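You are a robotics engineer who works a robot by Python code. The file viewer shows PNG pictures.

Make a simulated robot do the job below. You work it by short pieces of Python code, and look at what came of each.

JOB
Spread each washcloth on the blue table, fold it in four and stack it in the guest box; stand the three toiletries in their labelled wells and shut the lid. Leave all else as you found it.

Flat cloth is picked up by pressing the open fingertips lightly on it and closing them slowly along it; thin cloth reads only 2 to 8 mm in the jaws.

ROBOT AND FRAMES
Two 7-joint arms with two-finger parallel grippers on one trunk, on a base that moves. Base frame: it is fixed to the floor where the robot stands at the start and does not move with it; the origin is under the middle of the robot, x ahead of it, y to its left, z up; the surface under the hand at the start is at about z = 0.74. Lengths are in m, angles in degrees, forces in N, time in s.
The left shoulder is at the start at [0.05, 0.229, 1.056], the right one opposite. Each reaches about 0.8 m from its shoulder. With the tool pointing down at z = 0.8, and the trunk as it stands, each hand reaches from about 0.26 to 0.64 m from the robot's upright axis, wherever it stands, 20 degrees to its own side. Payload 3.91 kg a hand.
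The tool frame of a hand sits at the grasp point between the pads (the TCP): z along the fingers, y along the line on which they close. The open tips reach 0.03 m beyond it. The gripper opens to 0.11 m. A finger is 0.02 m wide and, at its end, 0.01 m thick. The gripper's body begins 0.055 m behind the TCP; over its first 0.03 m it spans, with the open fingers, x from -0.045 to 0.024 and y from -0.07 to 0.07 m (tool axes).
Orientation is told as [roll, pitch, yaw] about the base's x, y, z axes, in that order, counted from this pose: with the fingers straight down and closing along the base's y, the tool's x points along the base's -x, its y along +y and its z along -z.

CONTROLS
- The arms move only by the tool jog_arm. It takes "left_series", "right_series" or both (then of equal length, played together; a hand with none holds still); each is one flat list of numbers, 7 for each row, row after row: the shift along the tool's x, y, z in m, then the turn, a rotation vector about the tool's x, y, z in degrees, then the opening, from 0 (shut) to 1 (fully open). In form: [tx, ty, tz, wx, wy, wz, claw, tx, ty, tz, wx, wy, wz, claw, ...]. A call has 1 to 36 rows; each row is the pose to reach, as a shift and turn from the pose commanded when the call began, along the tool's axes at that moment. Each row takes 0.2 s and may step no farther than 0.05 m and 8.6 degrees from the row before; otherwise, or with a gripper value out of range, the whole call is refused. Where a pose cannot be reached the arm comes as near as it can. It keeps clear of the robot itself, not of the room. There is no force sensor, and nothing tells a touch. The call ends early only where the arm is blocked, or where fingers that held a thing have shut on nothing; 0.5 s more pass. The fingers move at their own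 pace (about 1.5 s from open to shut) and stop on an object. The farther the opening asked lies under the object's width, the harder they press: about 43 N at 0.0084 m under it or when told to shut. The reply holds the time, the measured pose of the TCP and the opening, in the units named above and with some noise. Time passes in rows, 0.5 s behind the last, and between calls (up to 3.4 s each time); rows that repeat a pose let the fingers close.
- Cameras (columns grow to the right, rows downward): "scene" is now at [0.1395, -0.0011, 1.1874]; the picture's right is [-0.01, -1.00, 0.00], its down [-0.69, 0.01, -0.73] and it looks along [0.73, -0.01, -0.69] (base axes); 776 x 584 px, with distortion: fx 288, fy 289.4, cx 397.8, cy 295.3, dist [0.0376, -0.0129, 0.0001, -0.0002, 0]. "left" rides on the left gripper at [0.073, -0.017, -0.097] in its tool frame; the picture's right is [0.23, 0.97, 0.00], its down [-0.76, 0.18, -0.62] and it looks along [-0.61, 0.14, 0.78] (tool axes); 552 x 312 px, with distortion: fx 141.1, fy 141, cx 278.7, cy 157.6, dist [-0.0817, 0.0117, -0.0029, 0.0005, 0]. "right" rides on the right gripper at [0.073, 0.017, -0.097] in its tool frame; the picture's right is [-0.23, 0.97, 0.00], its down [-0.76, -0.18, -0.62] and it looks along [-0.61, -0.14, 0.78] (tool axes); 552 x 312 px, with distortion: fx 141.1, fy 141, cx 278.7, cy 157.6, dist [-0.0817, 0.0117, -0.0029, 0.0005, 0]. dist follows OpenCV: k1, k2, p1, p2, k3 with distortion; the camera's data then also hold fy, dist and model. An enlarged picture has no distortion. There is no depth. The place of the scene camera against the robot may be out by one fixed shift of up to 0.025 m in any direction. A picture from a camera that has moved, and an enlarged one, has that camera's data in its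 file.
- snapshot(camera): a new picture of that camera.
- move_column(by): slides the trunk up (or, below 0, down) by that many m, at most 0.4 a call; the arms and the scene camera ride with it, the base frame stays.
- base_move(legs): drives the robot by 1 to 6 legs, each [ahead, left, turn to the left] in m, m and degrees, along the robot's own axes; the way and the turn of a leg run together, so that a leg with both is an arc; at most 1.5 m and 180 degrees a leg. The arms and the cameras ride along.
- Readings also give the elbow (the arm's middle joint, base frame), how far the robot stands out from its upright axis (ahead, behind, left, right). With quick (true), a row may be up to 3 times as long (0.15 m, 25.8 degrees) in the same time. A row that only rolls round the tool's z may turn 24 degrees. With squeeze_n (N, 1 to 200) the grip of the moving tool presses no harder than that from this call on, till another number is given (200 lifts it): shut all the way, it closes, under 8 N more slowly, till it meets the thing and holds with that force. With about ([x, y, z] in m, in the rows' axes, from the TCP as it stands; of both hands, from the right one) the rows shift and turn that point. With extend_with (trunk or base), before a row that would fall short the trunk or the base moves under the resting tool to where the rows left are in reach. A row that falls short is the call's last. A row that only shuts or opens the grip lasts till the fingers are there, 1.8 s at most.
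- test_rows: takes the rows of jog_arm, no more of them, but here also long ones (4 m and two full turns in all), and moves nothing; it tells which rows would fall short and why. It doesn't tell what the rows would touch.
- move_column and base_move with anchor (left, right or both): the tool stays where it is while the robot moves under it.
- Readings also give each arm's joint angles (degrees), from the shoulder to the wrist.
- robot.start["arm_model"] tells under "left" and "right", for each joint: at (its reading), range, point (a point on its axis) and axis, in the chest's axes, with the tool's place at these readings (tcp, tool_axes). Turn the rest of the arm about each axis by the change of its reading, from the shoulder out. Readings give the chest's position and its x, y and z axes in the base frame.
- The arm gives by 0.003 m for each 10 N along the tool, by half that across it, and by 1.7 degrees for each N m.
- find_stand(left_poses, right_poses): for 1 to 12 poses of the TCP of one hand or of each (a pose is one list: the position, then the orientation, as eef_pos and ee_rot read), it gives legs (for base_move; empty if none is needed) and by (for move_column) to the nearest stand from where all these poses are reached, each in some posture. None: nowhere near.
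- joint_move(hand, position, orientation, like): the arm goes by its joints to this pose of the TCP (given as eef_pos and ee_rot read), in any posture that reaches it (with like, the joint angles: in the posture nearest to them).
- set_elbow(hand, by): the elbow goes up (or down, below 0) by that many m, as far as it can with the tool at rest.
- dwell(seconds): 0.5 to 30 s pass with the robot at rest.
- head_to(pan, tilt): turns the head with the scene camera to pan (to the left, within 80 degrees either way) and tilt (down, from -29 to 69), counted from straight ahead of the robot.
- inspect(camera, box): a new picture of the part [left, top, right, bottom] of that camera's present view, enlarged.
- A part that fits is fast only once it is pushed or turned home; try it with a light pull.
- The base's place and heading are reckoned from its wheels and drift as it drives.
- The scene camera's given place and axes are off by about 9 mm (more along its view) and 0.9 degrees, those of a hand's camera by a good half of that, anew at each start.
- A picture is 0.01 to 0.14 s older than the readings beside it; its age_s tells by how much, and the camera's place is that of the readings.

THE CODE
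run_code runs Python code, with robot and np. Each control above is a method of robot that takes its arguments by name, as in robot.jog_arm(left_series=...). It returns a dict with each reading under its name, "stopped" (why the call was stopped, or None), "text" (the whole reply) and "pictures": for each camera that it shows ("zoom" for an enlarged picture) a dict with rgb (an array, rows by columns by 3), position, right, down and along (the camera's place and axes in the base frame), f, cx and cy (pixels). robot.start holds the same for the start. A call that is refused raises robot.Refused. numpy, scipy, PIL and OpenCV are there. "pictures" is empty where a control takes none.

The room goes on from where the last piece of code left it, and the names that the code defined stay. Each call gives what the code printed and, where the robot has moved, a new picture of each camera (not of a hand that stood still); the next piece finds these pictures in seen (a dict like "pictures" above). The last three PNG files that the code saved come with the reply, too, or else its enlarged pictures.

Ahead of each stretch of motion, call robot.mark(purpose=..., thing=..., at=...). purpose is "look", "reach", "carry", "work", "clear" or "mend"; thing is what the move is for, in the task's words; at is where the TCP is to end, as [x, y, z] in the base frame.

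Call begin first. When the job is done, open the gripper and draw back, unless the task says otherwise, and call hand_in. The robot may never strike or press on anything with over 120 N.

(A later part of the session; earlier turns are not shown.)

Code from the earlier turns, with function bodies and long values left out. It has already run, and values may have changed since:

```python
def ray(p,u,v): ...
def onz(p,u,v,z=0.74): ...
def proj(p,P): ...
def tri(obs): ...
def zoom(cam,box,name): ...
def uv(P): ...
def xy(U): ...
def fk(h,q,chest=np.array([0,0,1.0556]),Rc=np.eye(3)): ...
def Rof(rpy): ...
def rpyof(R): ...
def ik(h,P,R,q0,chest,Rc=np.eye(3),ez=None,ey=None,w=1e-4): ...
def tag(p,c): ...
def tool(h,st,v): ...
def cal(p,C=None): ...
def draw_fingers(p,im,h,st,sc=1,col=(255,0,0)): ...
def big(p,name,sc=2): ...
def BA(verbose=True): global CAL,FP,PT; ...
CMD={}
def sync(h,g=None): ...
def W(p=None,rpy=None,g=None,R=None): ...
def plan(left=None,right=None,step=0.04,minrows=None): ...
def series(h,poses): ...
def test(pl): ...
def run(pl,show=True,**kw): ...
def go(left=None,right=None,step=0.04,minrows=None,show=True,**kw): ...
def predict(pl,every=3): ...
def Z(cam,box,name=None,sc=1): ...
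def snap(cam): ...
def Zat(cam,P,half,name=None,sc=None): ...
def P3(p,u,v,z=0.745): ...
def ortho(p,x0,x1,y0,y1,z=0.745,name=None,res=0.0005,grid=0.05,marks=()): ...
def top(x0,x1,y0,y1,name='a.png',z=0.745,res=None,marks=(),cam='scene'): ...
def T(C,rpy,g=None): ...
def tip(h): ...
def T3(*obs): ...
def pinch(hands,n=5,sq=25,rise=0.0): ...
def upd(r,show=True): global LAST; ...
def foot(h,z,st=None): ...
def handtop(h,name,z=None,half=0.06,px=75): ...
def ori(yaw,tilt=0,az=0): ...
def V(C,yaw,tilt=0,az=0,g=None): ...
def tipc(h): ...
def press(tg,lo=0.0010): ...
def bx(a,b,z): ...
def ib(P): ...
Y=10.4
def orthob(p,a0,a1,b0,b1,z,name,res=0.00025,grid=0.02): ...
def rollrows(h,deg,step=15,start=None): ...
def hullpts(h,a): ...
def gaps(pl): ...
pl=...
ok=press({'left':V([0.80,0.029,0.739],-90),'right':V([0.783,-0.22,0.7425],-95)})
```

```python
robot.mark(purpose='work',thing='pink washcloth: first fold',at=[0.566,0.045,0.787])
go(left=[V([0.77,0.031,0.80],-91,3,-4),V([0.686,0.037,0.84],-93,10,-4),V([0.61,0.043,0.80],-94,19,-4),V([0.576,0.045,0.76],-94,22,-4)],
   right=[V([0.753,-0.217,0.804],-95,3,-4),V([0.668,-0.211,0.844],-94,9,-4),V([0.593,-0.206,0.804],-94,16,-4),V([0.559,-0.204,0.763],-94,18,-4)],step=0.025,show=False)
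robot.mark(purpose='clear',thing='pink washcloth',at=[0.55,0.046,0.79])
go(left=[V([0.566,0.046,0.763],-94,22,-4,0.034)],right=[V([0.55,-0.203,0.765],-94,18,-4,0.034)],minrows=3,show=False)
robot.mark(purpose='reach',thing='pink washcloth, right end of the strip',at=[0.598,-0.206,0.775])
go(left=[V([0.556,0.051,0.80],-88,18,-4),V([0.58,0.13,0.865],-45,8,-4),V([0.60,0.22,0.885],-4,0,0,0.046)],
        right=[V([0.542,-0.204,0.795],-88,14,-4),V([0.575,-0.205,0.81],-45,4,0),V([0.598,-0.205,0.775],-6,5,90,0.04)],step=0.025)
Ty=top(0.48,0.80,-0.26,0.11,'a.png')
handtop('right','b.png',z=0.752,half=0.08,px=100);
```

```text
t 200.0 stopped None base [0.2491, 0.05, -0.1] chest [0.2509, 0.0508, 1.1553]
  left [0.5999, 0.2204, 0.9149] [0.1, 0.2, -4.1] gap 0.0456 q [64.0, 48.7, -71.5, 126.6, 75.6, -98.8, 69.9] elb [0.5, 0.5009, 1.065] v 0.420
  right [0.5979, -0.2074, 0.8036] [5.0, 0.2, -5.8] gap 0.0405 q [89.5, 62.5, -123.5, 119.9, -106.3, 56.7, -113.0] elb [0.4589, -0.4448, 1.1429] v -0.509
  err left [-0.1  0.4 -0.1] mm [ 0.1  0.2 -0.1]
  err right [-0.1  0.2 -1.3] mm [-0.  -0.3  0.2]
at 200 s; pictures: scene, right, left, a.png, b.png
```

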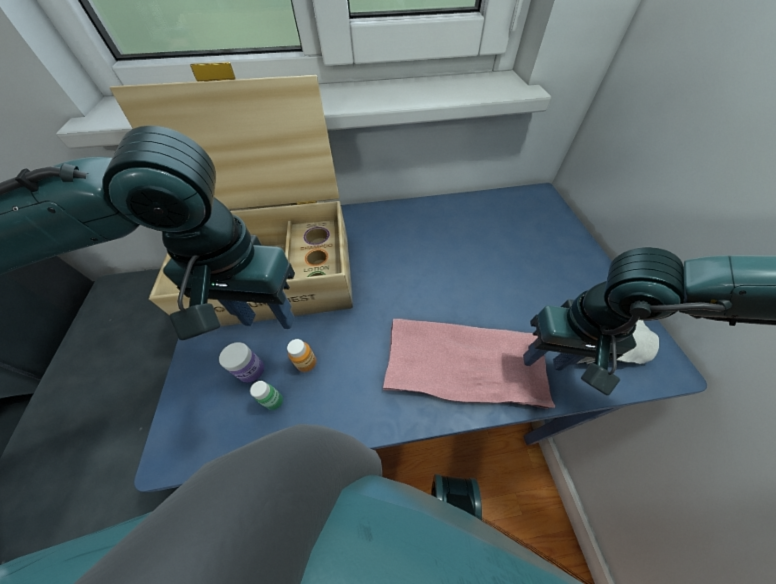

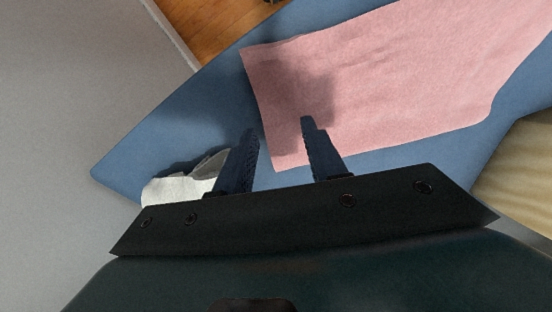

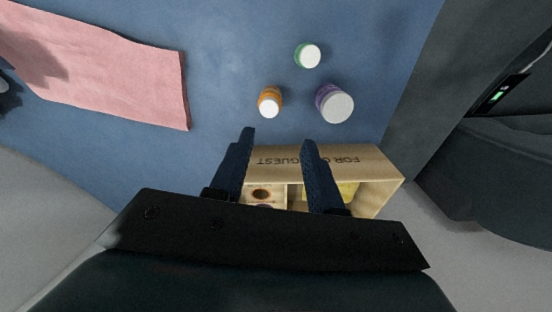

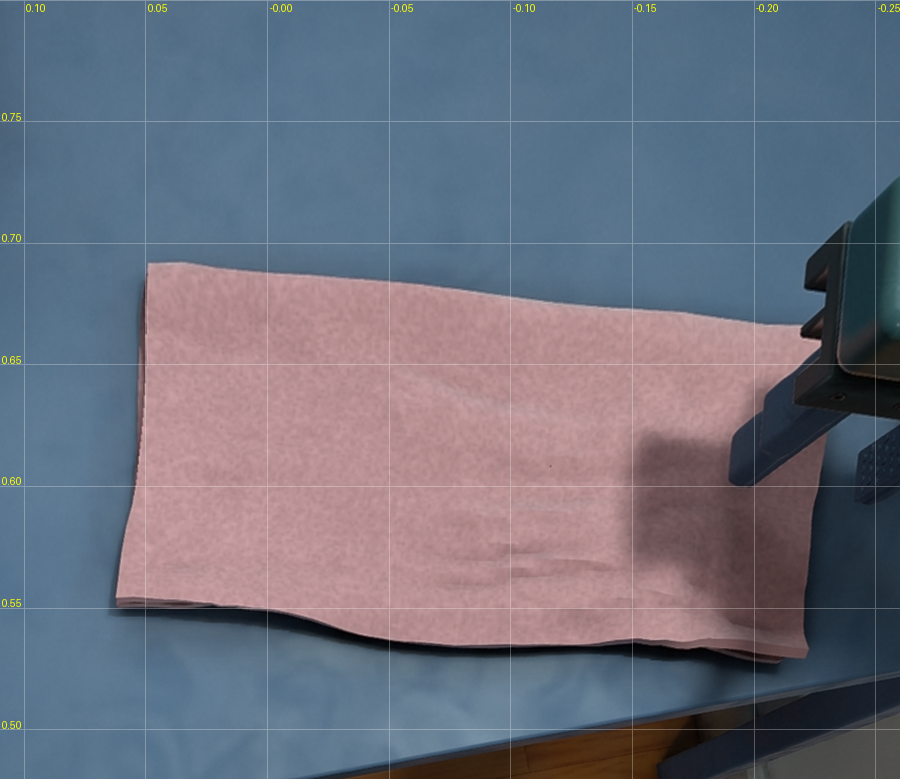

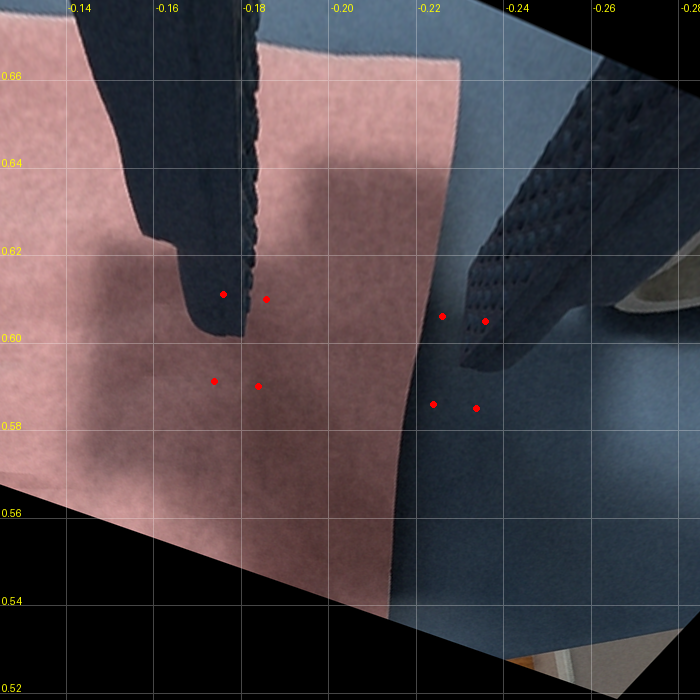

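```python
ok=press({'right':V([0.594,-0.2015,0.743],-8,5,82)})
robot.mark(purpose='work',thing='pink washcloth: second fold',at=[0.617,0.035,0.797])
if ok: pinch(['right'],sq=15)
Zr=Zat('right',tipc('right'),100,'b.png');Ty=top(0.48,0.80,-0.26,0.11,'a.png')
```

```text
{'right': (1.7, array([ 0.5948, -0.2013,  0.7447]))}
t 204.5 stopped stopped in row 3 (right hand): the held thing left the tool; the commanded pose is now the measured one base [0.2491, 0.05, -0.1] chest [0.2507, 0.0508, 1.1552]
  left [0.5997, 0.2201, 0.9149] [0.1, 0.1, -4.2] gap 0.0456 q [64.0, 48.7, -71.5, 126.7, 75.5, -98.8, 69.9] elb [0.5, 0.5, 1.0651] v 0.419
  right [0.5942, -0.2019, 0.7767] [5.6, -0.3, -7.7] gap 0.0146 q [84.9, 60.6, -123.6, 118.0, -110.8, 53.0, -108.7] elb [0.4671, -0.4399, 1.1289] v -0.505
STOPPED time: 204.5
left_eef_pos: [0.5997, 0.2201, 0.9149]
left_ee_rot: [0.1, 0.1, -4.2]
left_finger_gap: 0.0456
left_joint angles: [64.0, 48.7, -71.5, 126.7, 75.5, -98.8, 69.9]
left_elbow: [0.5, 0.5, 1.0651]
right_eef_pos: [0.5942, -0.2019, 0.7767]
right_ee_rot: [5.6, -0.3, -7.7]
right_finger_gap: 0.0146
right_joint angles: [84.9, 60.6, -123.6, 118.0, -110.8, 53.0, -108.7]
right_elbow: [0.4671, -0.4399, 1.1289]
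right joints allow a turn about the tool's z of: [290.0, -70.0]
trunk travel left (down, up): [-0.375, 0.128]
robot x, y, heading: [0.2491, 0.05, -0.1]
stands out: [0.4, 0.3, 0.52, 0.56]
chest position: [0.2507, 0.0508, 1.1552]
chest axes: [[1.0, 0.0011, 0.0002], [-0.0011, 1.0, -0.0002], [-0.0002, 0.0002, 1.0]]
head pan, tilt: [0.0, 55.0]
stopped in row 3 (right hand): the held thing left the tool; the commanded pose is now the measured one
Traceback (most recent call last):
  File "code85", line 4, in <module>
    if ok: pinch(['right'],sq=15)
           ~~~~~^^^^^^^^^^^^^^^^^
  File "code26", line 9, in pinch
    return run(pl,squeeze_n=sq)
  File "code17", line 59, in run
    raise RuntimeError('stopped')
RuntimeError: stopped
at 204 s; pictures: scene, right
```

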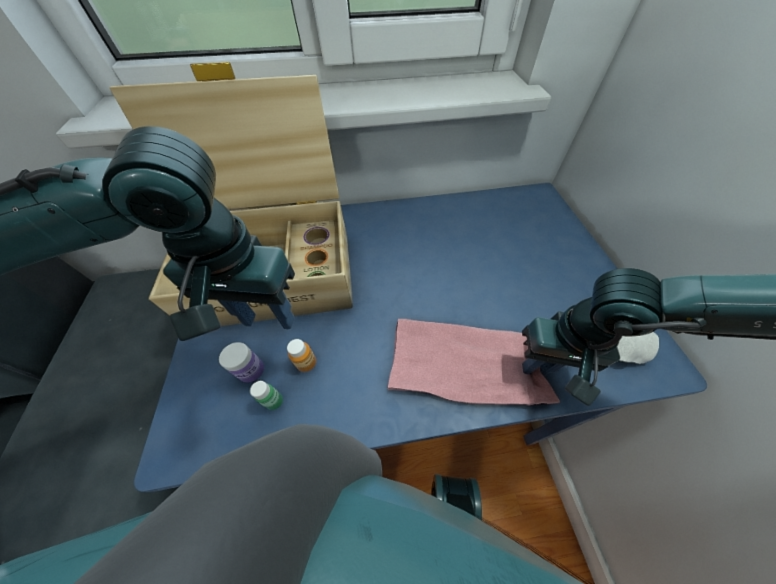

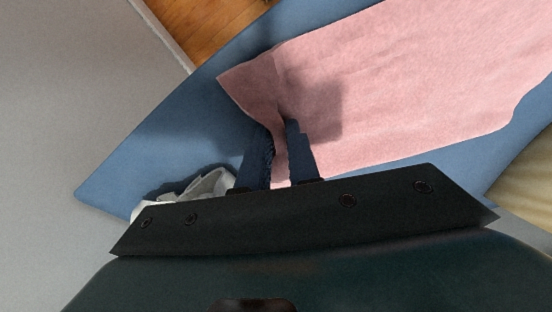

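```python
go(right=[W(g=0)],squeeze_n=15)
Zr=Zat('right',tipc('right'),100,'b.png');Ty=top(0.48,0.80,-0.26,0.11,'a.png');Zs=Zat('scene',tipc('right'),50,'c.png')
```

```text
t 205.5 stopped None base [0.2491, 0.05, -0.1] chest [0.2505, 0.0509, 1.1553]
  left [0.5996, 0.2201, 0.915] [0.1, 0.1, -4.2] gap 0.0456 q [64.0, 48.7, -71.5, 126.7, 75.5, -98.8, 69.9] elb [0.5, 0.501, 1.065] v 0.420
  right [0.5945, -0.2018, 0.7768] [5.4, -0.5, -7.5] gap 0.007 q [84.9, 60.5, -123.6, 118.0, -111.1, 53.1, -108.5] elb [0.4671, -0.4391, 1.1291] v -0.505
  err right [0.3 0.1 0.1] mm [-0.2 -0.2  0.2]
at 205 s; pictures: scene, right, b.png, a.png, c.png
```

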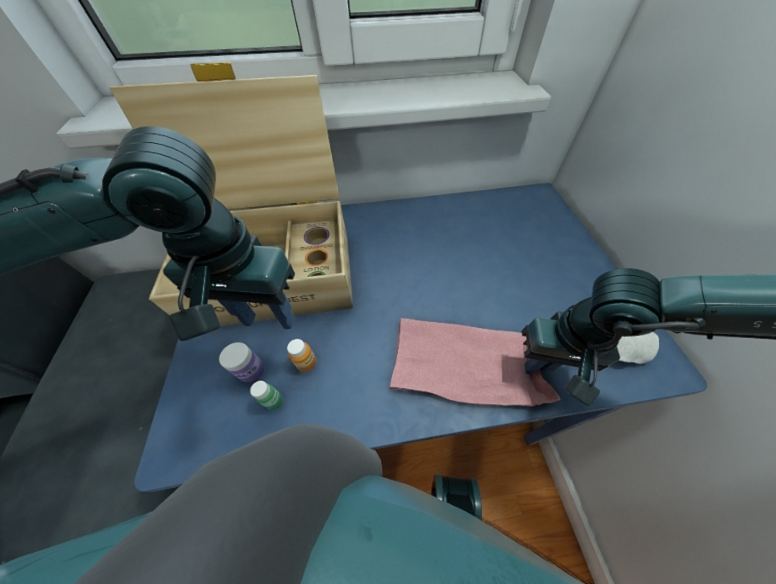

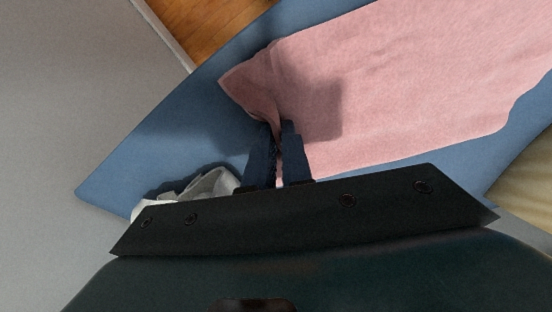

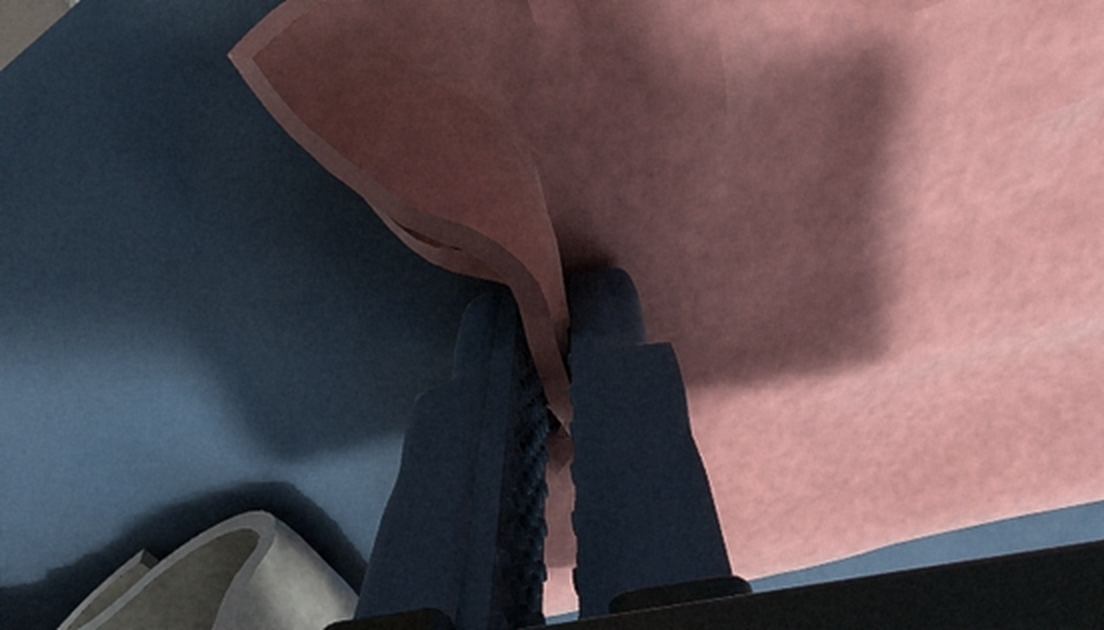

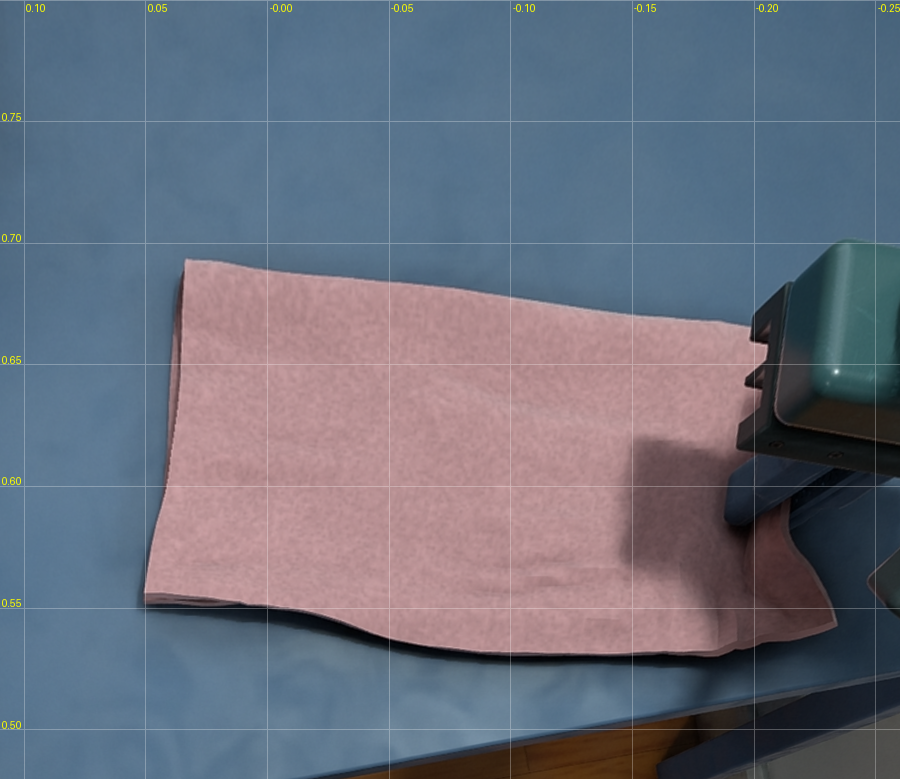

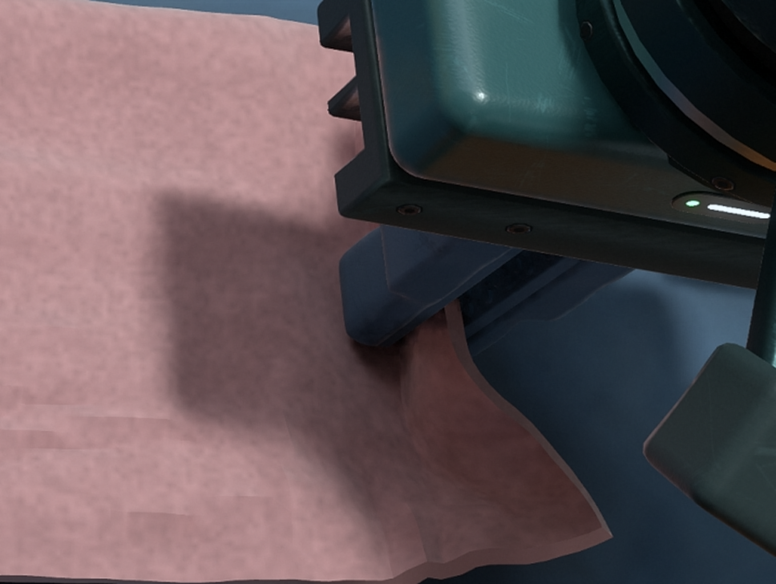

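```python
go(right=[V([0.596,-0.172,0.805],-6,0,-96),V([0.604,-0.09,0.846],-5,7,-96),V([0.611,-0.02,0.813],-5,13,-96),V([0.615,0.016,0.768],-5,16,-96)],step=0.025)
Ty=top(0.48,0.80,-0.2,0.14,'a.png')
Zr=Zat('right',tipc('right'),110,'b.png');Zl=Zat('left',tipc('right'),70,'c.png')
```

```text
t 208.7 stopped None base [0.2491, 0.05, -0.1] chest [0.2508, 0.0506, 1.1551]
  left [0.5996, 0.2199, 0.9151] [0.1, 0.1, -4.2] gap 0.0456 q [64.0, 48.7, -71.5, 126.7, 75.5, -98.8, 69.9] elb [0.5001, 0.4999, 1.0651] v 0.419
  right [0.6161, 0.0238, 0.7948] [-15.9, 0.4, -5.2] gap 0.0054 q [83.2, 6.3, -115.5, 93.8, -97.2, 80.2, -84.3] elb [0.608, -0.1941, 1.11] v -0.284
  err right [ 0.2 -0.4 -2. ] mm [ 0.1  0.1 -0.2]
at 209 s; pictures: scene, right, a.png, b.png, c.png
```

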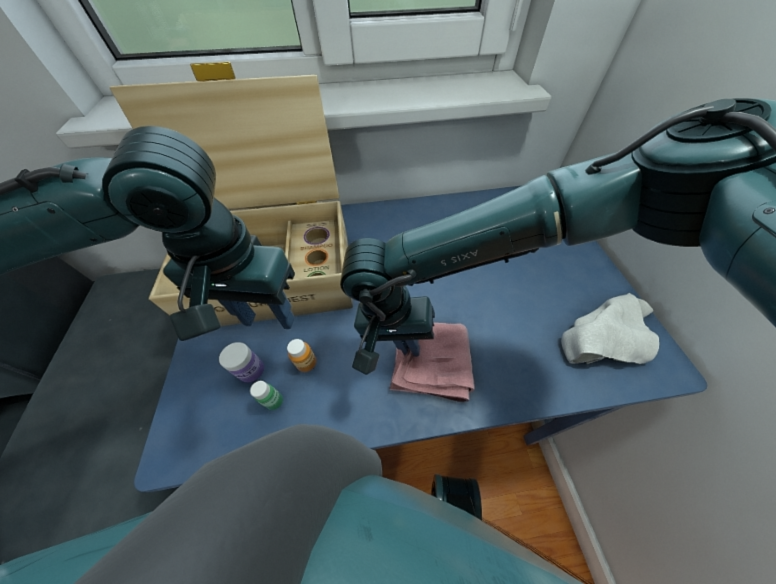

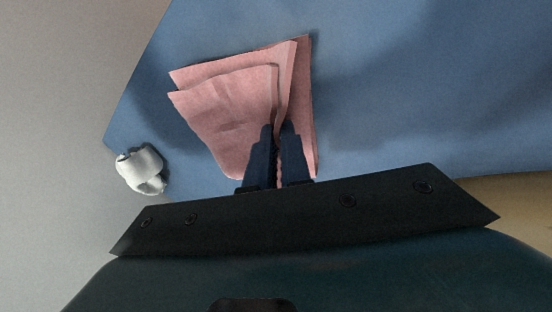

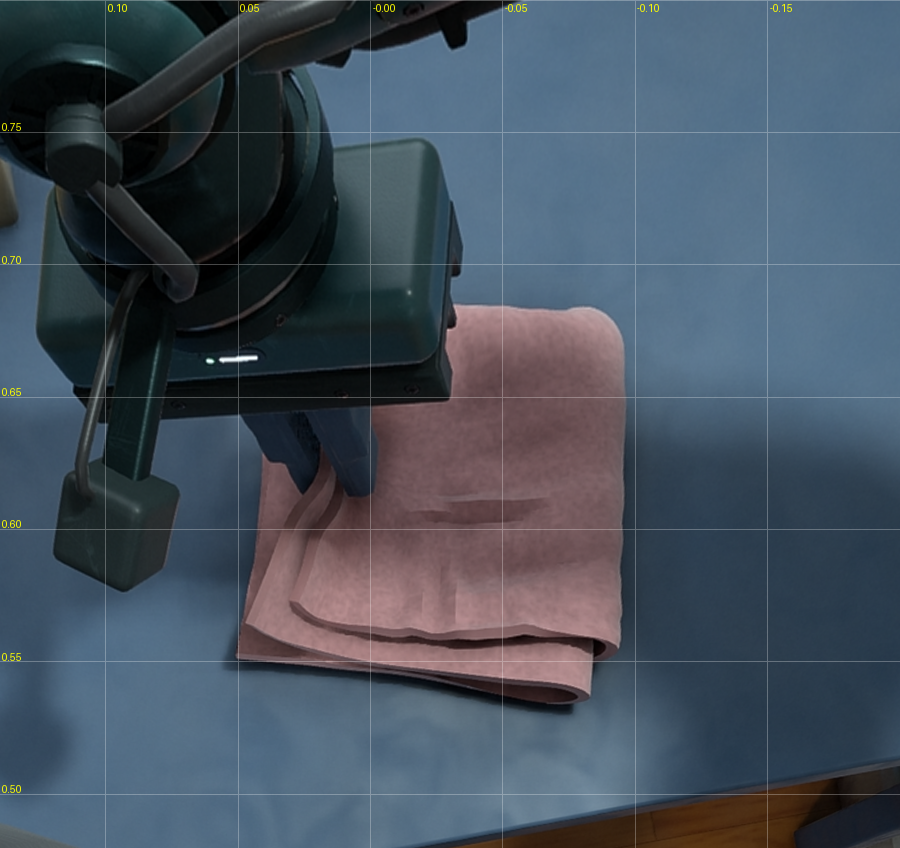

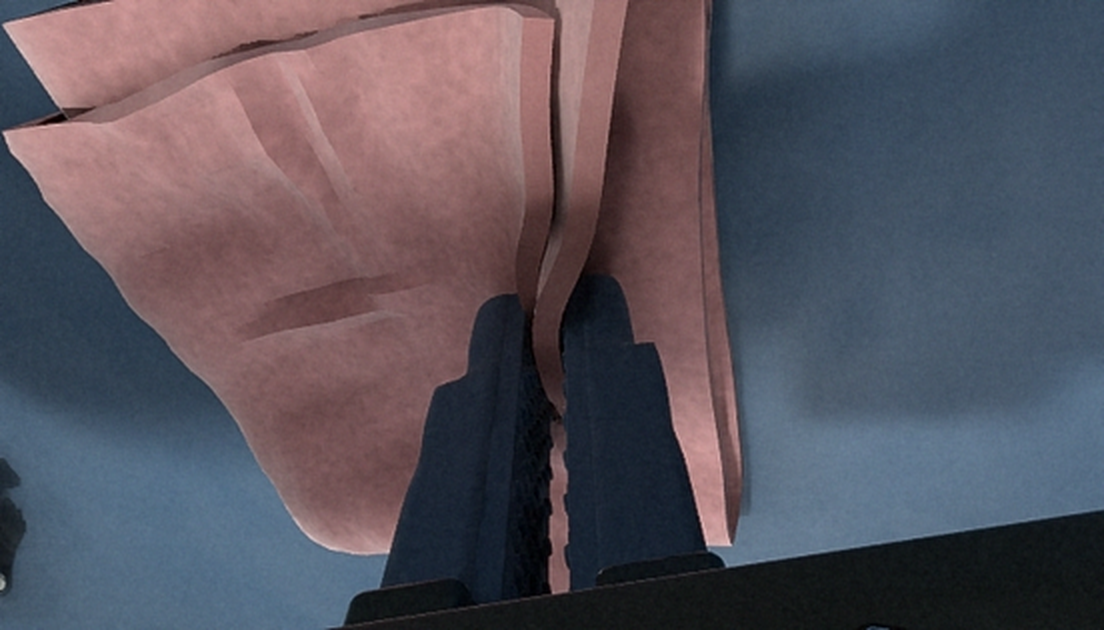

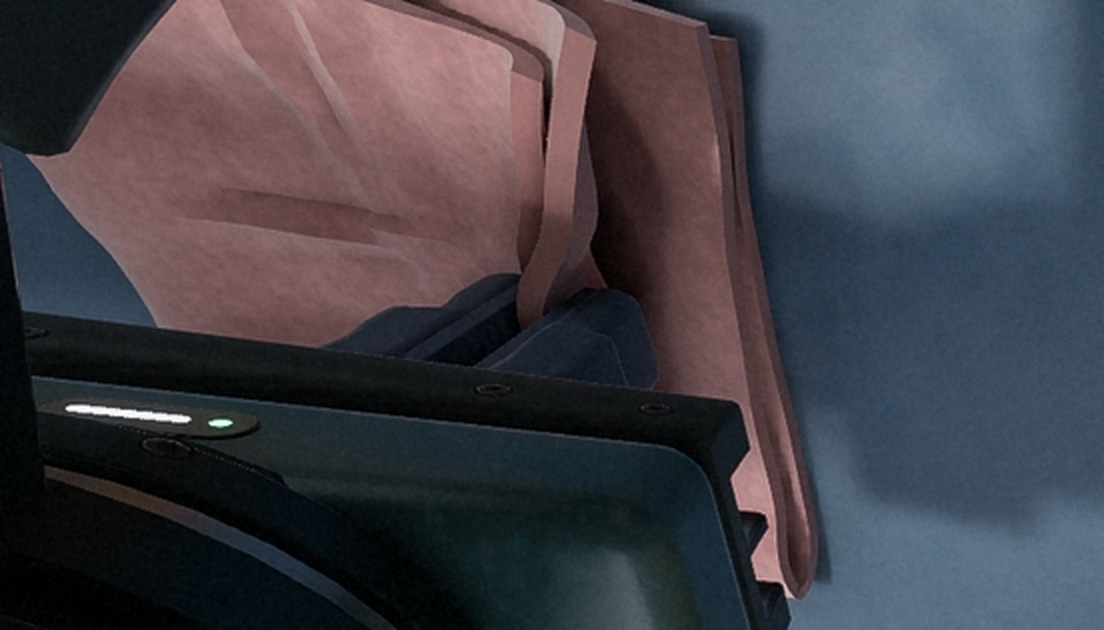

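```python
sync('right')
go(right=[V([0.615,0.021,0.765],-5,16,-96)],show=False)
robot.mark(purpose='clear',thing='pink washcloth',at=[0.62,0.05,0.84])
go(right=[V([0.616,0.034,0.767],-5,16,-96,0.04),V([0.618,0.048,0.808],-5,12,-96)],minrows=[3,2],step=0.025,show=False)
Ty=top(0.48,0.80,-0.2,0.14,'a.png')
pl=plan(right=[V([0.64,-0.05,0.85],-18,8,-96),V([0.69,-0.23,0.87],-52,10,-85),V([0.725,-0.375,0.845],-81,18,-81)],
        left=[V([0.60,0.20,0.88],-3,0,0),V([0.607,0.025,0.85],-2,4,88,0.046),V([0.61,-0.07,0.79],-2,8,88)],step=0.035)
test(pl);predict(pl,4);gaps(pl)
```

```text
15 rows: every row is in reach
left 3 [0.6  0.2  0.91] [ 64.  45. -73. 126.  74. -99.  74.] e0.000 [0.513 0.485 1.057] v0.401
left 7 [0.604 0.086 0.893] [  65.   21.  -78.  113.   69. -103.   85.] e0.000 [0.571 0.373 1.035] v0.282
left 11 [ 0.608 -0.024  0.856] [  65.   -1.  -84.   90.   64. -101.   86.] e0.000 [0.582 0.255 1.025] v0.165
left 14 [ 0.61  -0.074  0.82 ] [ 63. -12. -88.  74.  62. -98.  83.] e0.000 [0.567 0.197 1.019] v0.109
right 3 [ 0.64  -0.046  0.88 ] [  93.   27. -109.  109.  -94.   80.  -79.] e0.000 [ 0.587 -0.3    1.162] v-0.385
right 7 [ 0.673 -0.165  0.897] [  97.   45. -111.  111.  -96.   81.  -74.] e0.000 [ 0.532 -0.385  1.174] v-0.461
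right 11 [ 0.706 -0.29   0.891] [  97.   58. -114.  103. -101.   80.  -68.] e0.000 [ 0.48  -0.432  1.17 ] v-0.499
right 14 [ 0.724 -0.366  0.874] [  95.   61. -116.   94. -106.   77.  -62.] e0.000 [ 0.467 -0.441  1.162] v-0.506
min gap 0.035 tip dist [0.199 0.215 0.235 0.255 0.268 0.271 0.269 0.266 0.264 0.269 0.28  0.294 0.309 0.322 0.331]
at 211 s; pictures: scene, right, a.png
```

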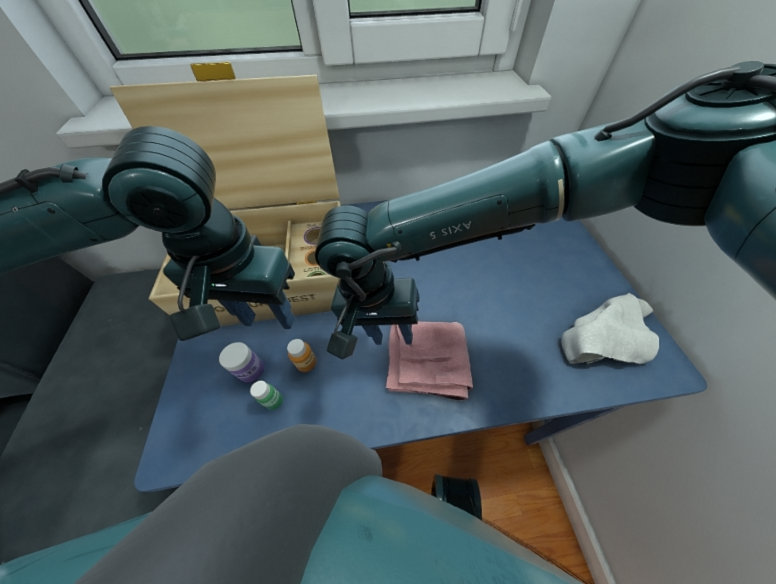

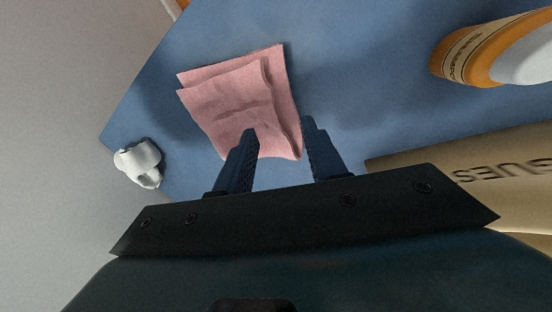

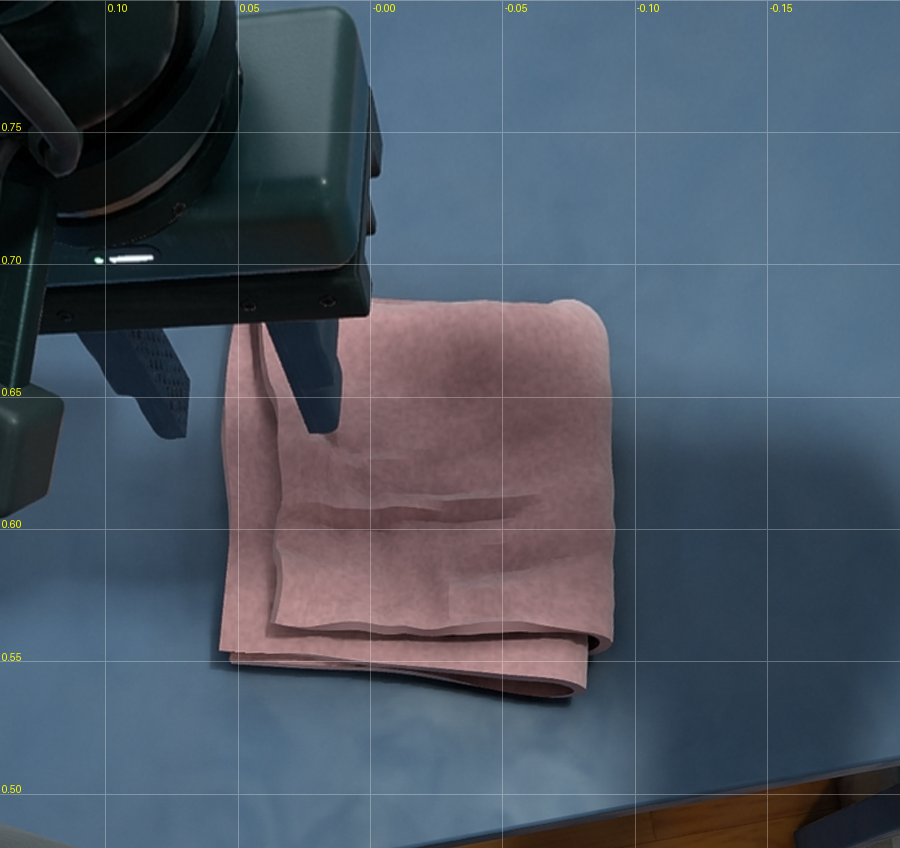

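```python
robot.mark(purpose='reach',thing='folded pink washcloth, at its spine',at=[0.613,-0.068,0.78])
go(right=[V([0.64,-0.05,0.85],-18,8,-96),V([0.69,-0.23,0.87],-52,10,-85),V([0.725,-0.375,0.845],-81,18,-81)],
        left=[V([0.60,0.20,0.88],-3,0,0),V([0.607,0.025,0.85],-2,4,88,0.046),V([0.612,-0.066,0.79],-1,8,89)],step=0.035)
handtop('left','a.png',z=0.755,half=0.08,px=100)
Zw1=Zat('right',[0.69,-0.38,0.76],150,'b.png');Zw2=Zat('scene',[0.67,-0.37,0.76],70,'c.png')
```

```text
t 214.4 stopped None base [0.2491, 0.0501, -0.1] chest [0.251, 0.0509, 1.1564]
  left [0.6099, -0.0693, 0.8193] [7.9, 0.3, -1.3] gap 0.0456 q [64.2, -10.9, -89.9, 74.8, 63.8, -96.0, 84.7] elb [0.571, 0.2019, 1.025] v 0.113
  right [0.7246, -0.3657, 0.8754] [-0.2, -18.1, -80.6] gap 0.0405 q [96.2, 60.7, -116.7, 93.8, -105.2, 76.5, -62.0] elb [0.469, -0.4388, 1.1649] v -0.505
  err left [-2.   0.9 -0.4] mm [-0.1  0.3 -0.3]
  err right [1.1 0.1 1.9] mm [-0.1  0.2  0.3]
at 214 s; pictures: scene, right, left, a.png, b.png, c.png
```

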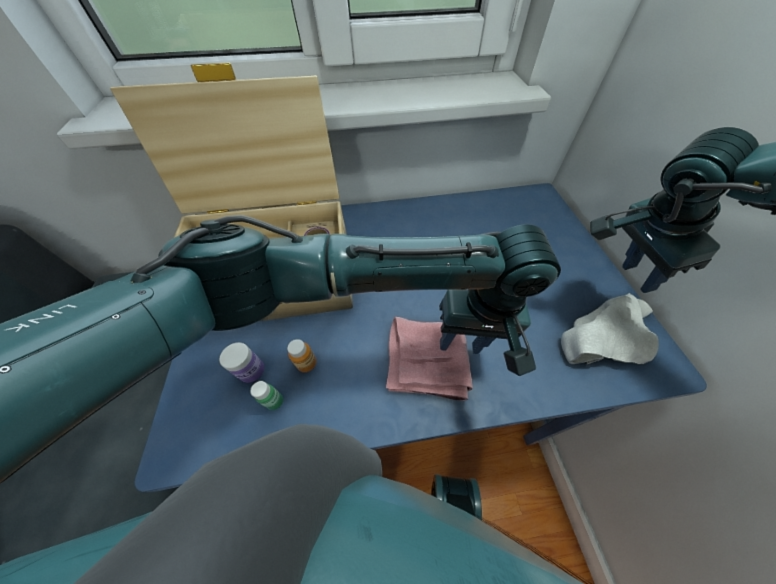

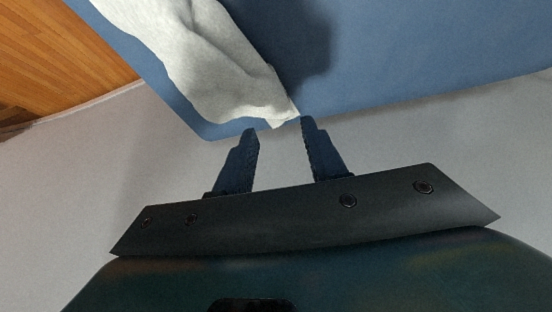

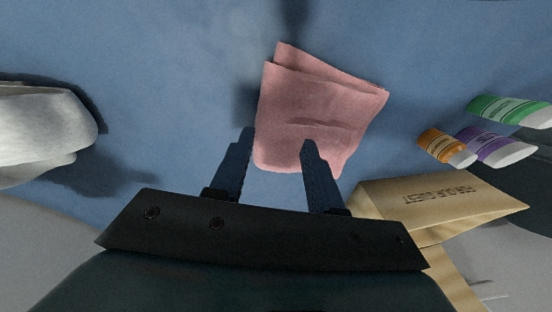

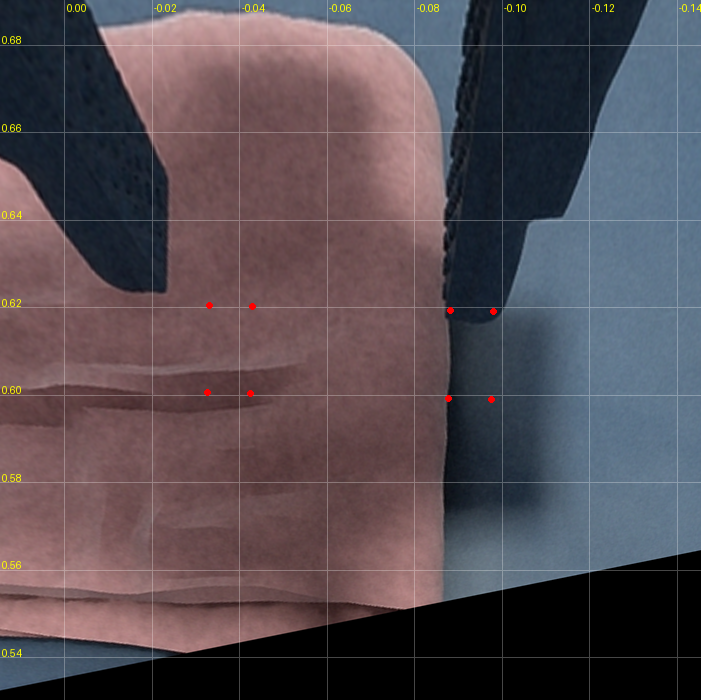

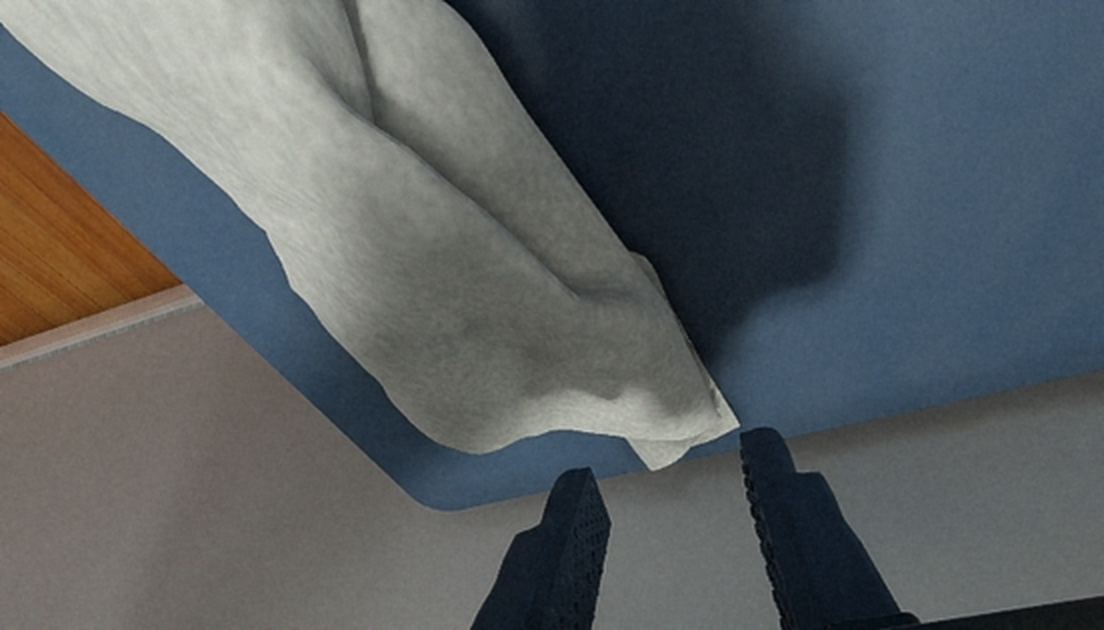

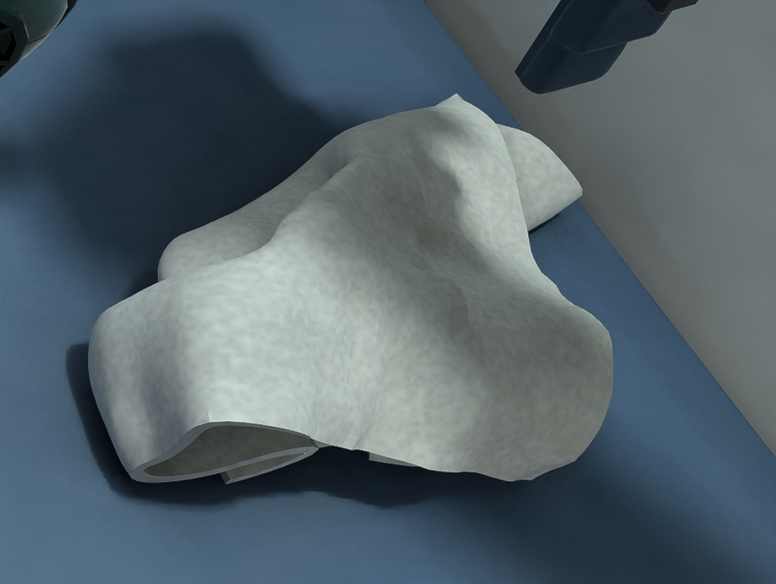

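```python
_pinch=pinch
def pinch(hands,n=5,sq=25,rise=0.0):
    try: return _pinch(hands,n,sq,rise)
    except RuntimeError:
        if 'held thing left' not in LAST: raise
        return go(**{h:[W(g=0)] for h in hands},squeeze_n=sq)
_run=run
ok=press({'left':V([0.615,-0.0688,0.744],-1,8,89,0.046)})
robot.mark(purpose='work',thing='folded pink washcloth: pinch the spine',at=list(CMD['left']['p']))
if ok: pinch(['left'],sq=10,n=5,rise=0.001)
Zl=Zat('left',tipc('left'),100,'b.png');Zs=Zat('scene',tipc('left')+[0,0.04,0],70,'a.png')
```

```text
{'left': (2.6, array([ 0.6128, -0.0683,  0.7466]))}
t 218.6 stopped None base [0.2491, 0.05, -0.1] chest [0.2506, 0.0511, 1.1564]
  left [0.613, -0.0721, 0.778] [8.6, -0.2, -1.3] gap 0.0216 q [60.7, -12.8, -92.7, 68.2, 60.5, -91.9, 82.0] elb [0.5599, 0.1921, 1.009] v 0.105
  right [0.7242, -0.3652, 0.8758] [-0.2, -18.1, -80.6] gap 0.0405 q [96.2, 60.6, -116.8, 93.9, -105.3, 76.5, -62.0] elb [0.469, -0.4388, 1.1649] v -0.505
  err left [-1.9  0.9  3.3] mm [ 0.6 -0.2 -0.3]
at 219 s; pictures: scene, left, b.png, a.png
```

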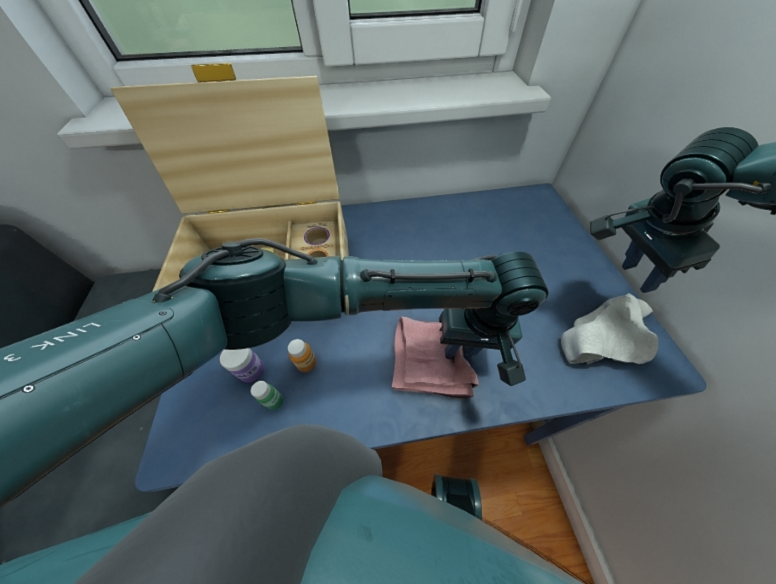

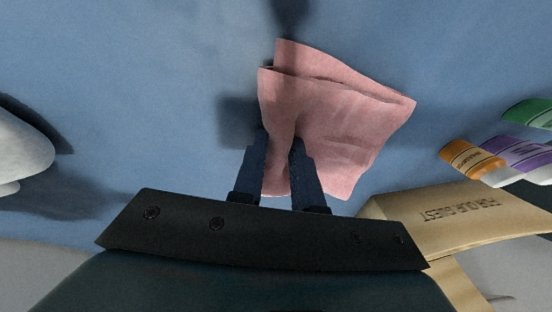

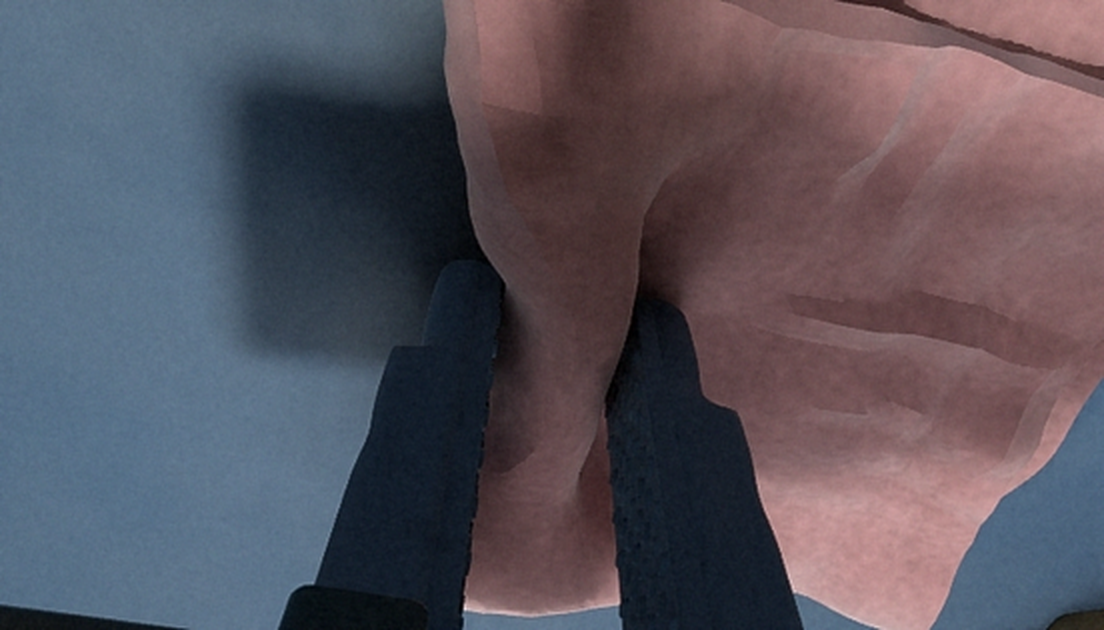

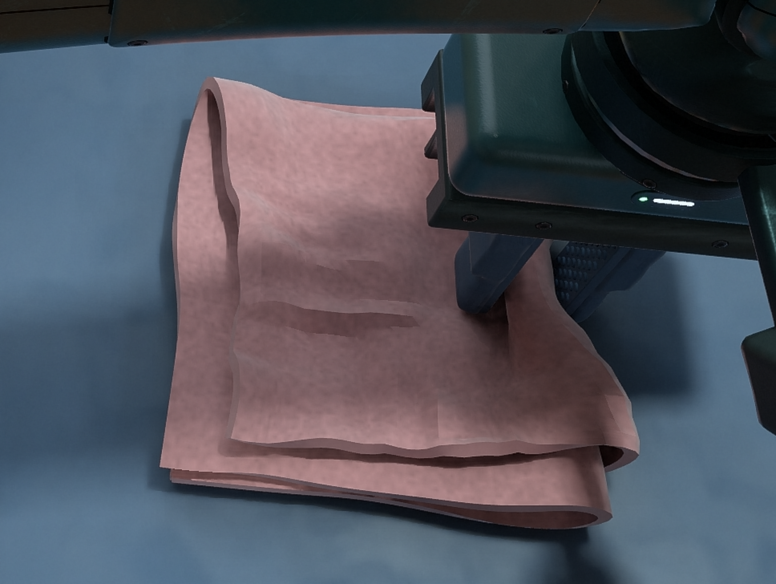

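```python
robot.mark(purpose='carry',thing='folded pink washcloth, onto the stack in the guest box',at=list(bx(0.108,0.18,0.812)))
pl=plan(left=[V([0.617,-0.06,0.80],-1,8,89),V([0.635,0.01,0.96],1,4,90),V([0.68,0.25,1.01],6),V(bx(0.085,0.375,1.0),Y),V(bx(0.108,0.385,0.93),Y),V(bx(0.108,0.305,0.895),Y),V(bx(0.108,0.235,0.85),Y),V(bx(0.108,0.195,0.805),Y),V(bx(0.108,0.18,0.784),Y)],step=[0.018,0.035,0.042,0.04,0.025,0.025,0.022,0.02,0.014])
test(pl);predict(pl,8)
run({'left':pl['left'][:10]})
Zs=Zat('scene',tipc('left')+[0,0.02,-0.05],80,'a.png')
```

```text
40 rows: every row is in reach
left 7 [ 0.627 -0.026  0.945] [  74.   -2.  -77.   90.   73. -108.   88.] e0.000 [0.598 0.249 1.074] v0.156
left 15 [0.68 0.25 1.04] [  75.   43.  -57.  109.   86. -115.   68.] e0.000 [0.532 0.481 1.106] v0.395
left 23 [0.744 0.524 1.013] [  74.   62.  -56.   75.   77. -107.   19.] e0.000 [0.455 0.547 1.122] v0.472
left 31 [0.778 0.415 0.903] [ 64.  51. -61.  78.  72. -95.  32.] e0.000 [0.493 0.509 1.074] v0.429
left 39 [0.794 0.329 0.814] [ 59.  38. -65.  71.  66. -86.  39.] e0.000 [0.523 0.457 1.032] v0.373
t 221.1 stopped None base [0.2491, 0.05, -0.1] chest [0.2507, 0.0507, 1.1549]
  left [0.6339, 0.0079, 0.99] [4.0, 0.2, 0.7] gap 0.0102 q [89.5, 6.1, -85.1, 95.4, 90.2, -98.8, 90.0] elb [0.611, 0.2929, 1.154] v 0.197
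  right [0.7246, -0.3653, 0.8757] [-0.2, -18.0, -80.5] gap 0.0405 q [96.4, 60.7, -116.7, 94.0, -105.2, 76.7, -62.1] elb [0.4691, -0.44, 1.165] v -0.506
  err left [-1.1 -0.   0.1] mm [-0.   0.3 -0.3]
at 221 s; pictures: scene, left, a.png
```

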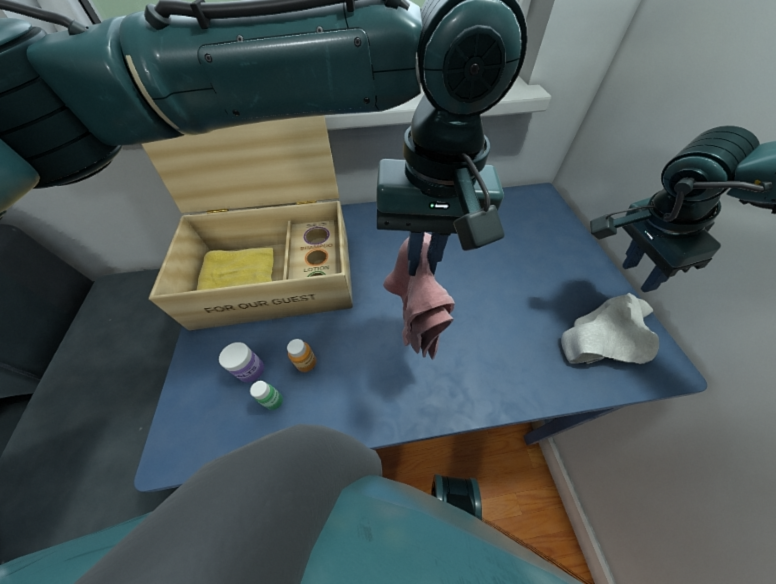

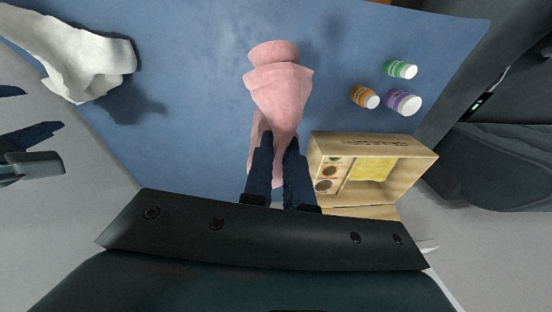

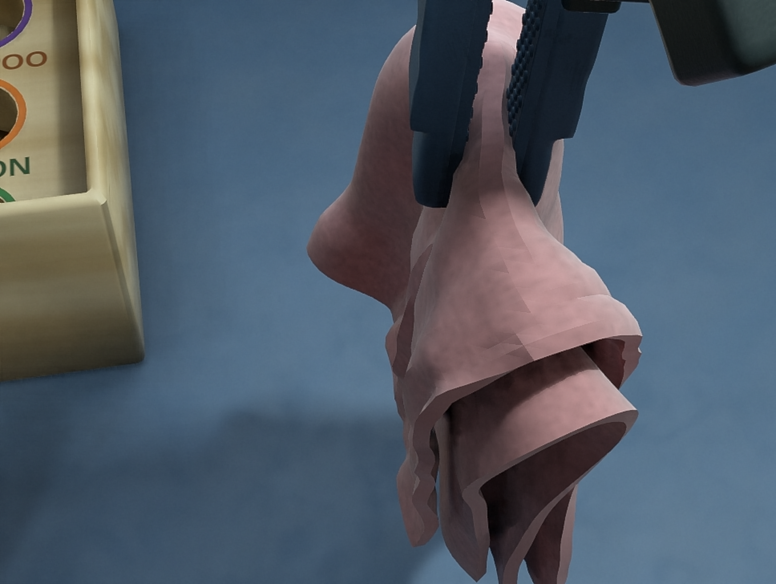

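```python
run({'left':pl['left'][10:]})
Zl=Z('left',[170,20,440,200],'b.png',2);orthob(Zl,0,0.21,0.10,0.33,0.775,'a.png');Zs=Zat('scene',bx(0.1,0.2,0.78),80,'c.png')
```

```text
t 231.3 stopped None base [0.2491, 0.05, -0.1] chest [0.2507, 0.0508, 1.155]
  left [0.7933, 0.3291, 0.8134] [0.0, 0.1, 10.2] gap 0.0102 q [70.4, 40.5, -85.6, 71.6, 78.4, -77.4, 42.0] elb [0.5351, 0.4661, 1.073] v 0.380
  right [0.7246, -0.3656, 0.8753] [-0.2, -18.1, -80.6] gap 0.0405 q [96.8, 60.6, -117.3, 93.9, -105.0, 76.4, -62.0] elb [0.4689, -0.4391, 1.1662] v -0.505
  err left [-0.5 -0.3 -0.6] mm [-0.   0.1 -0.2]
at 232 s; pictures: scene, left, b.png, a.png, c.png
```

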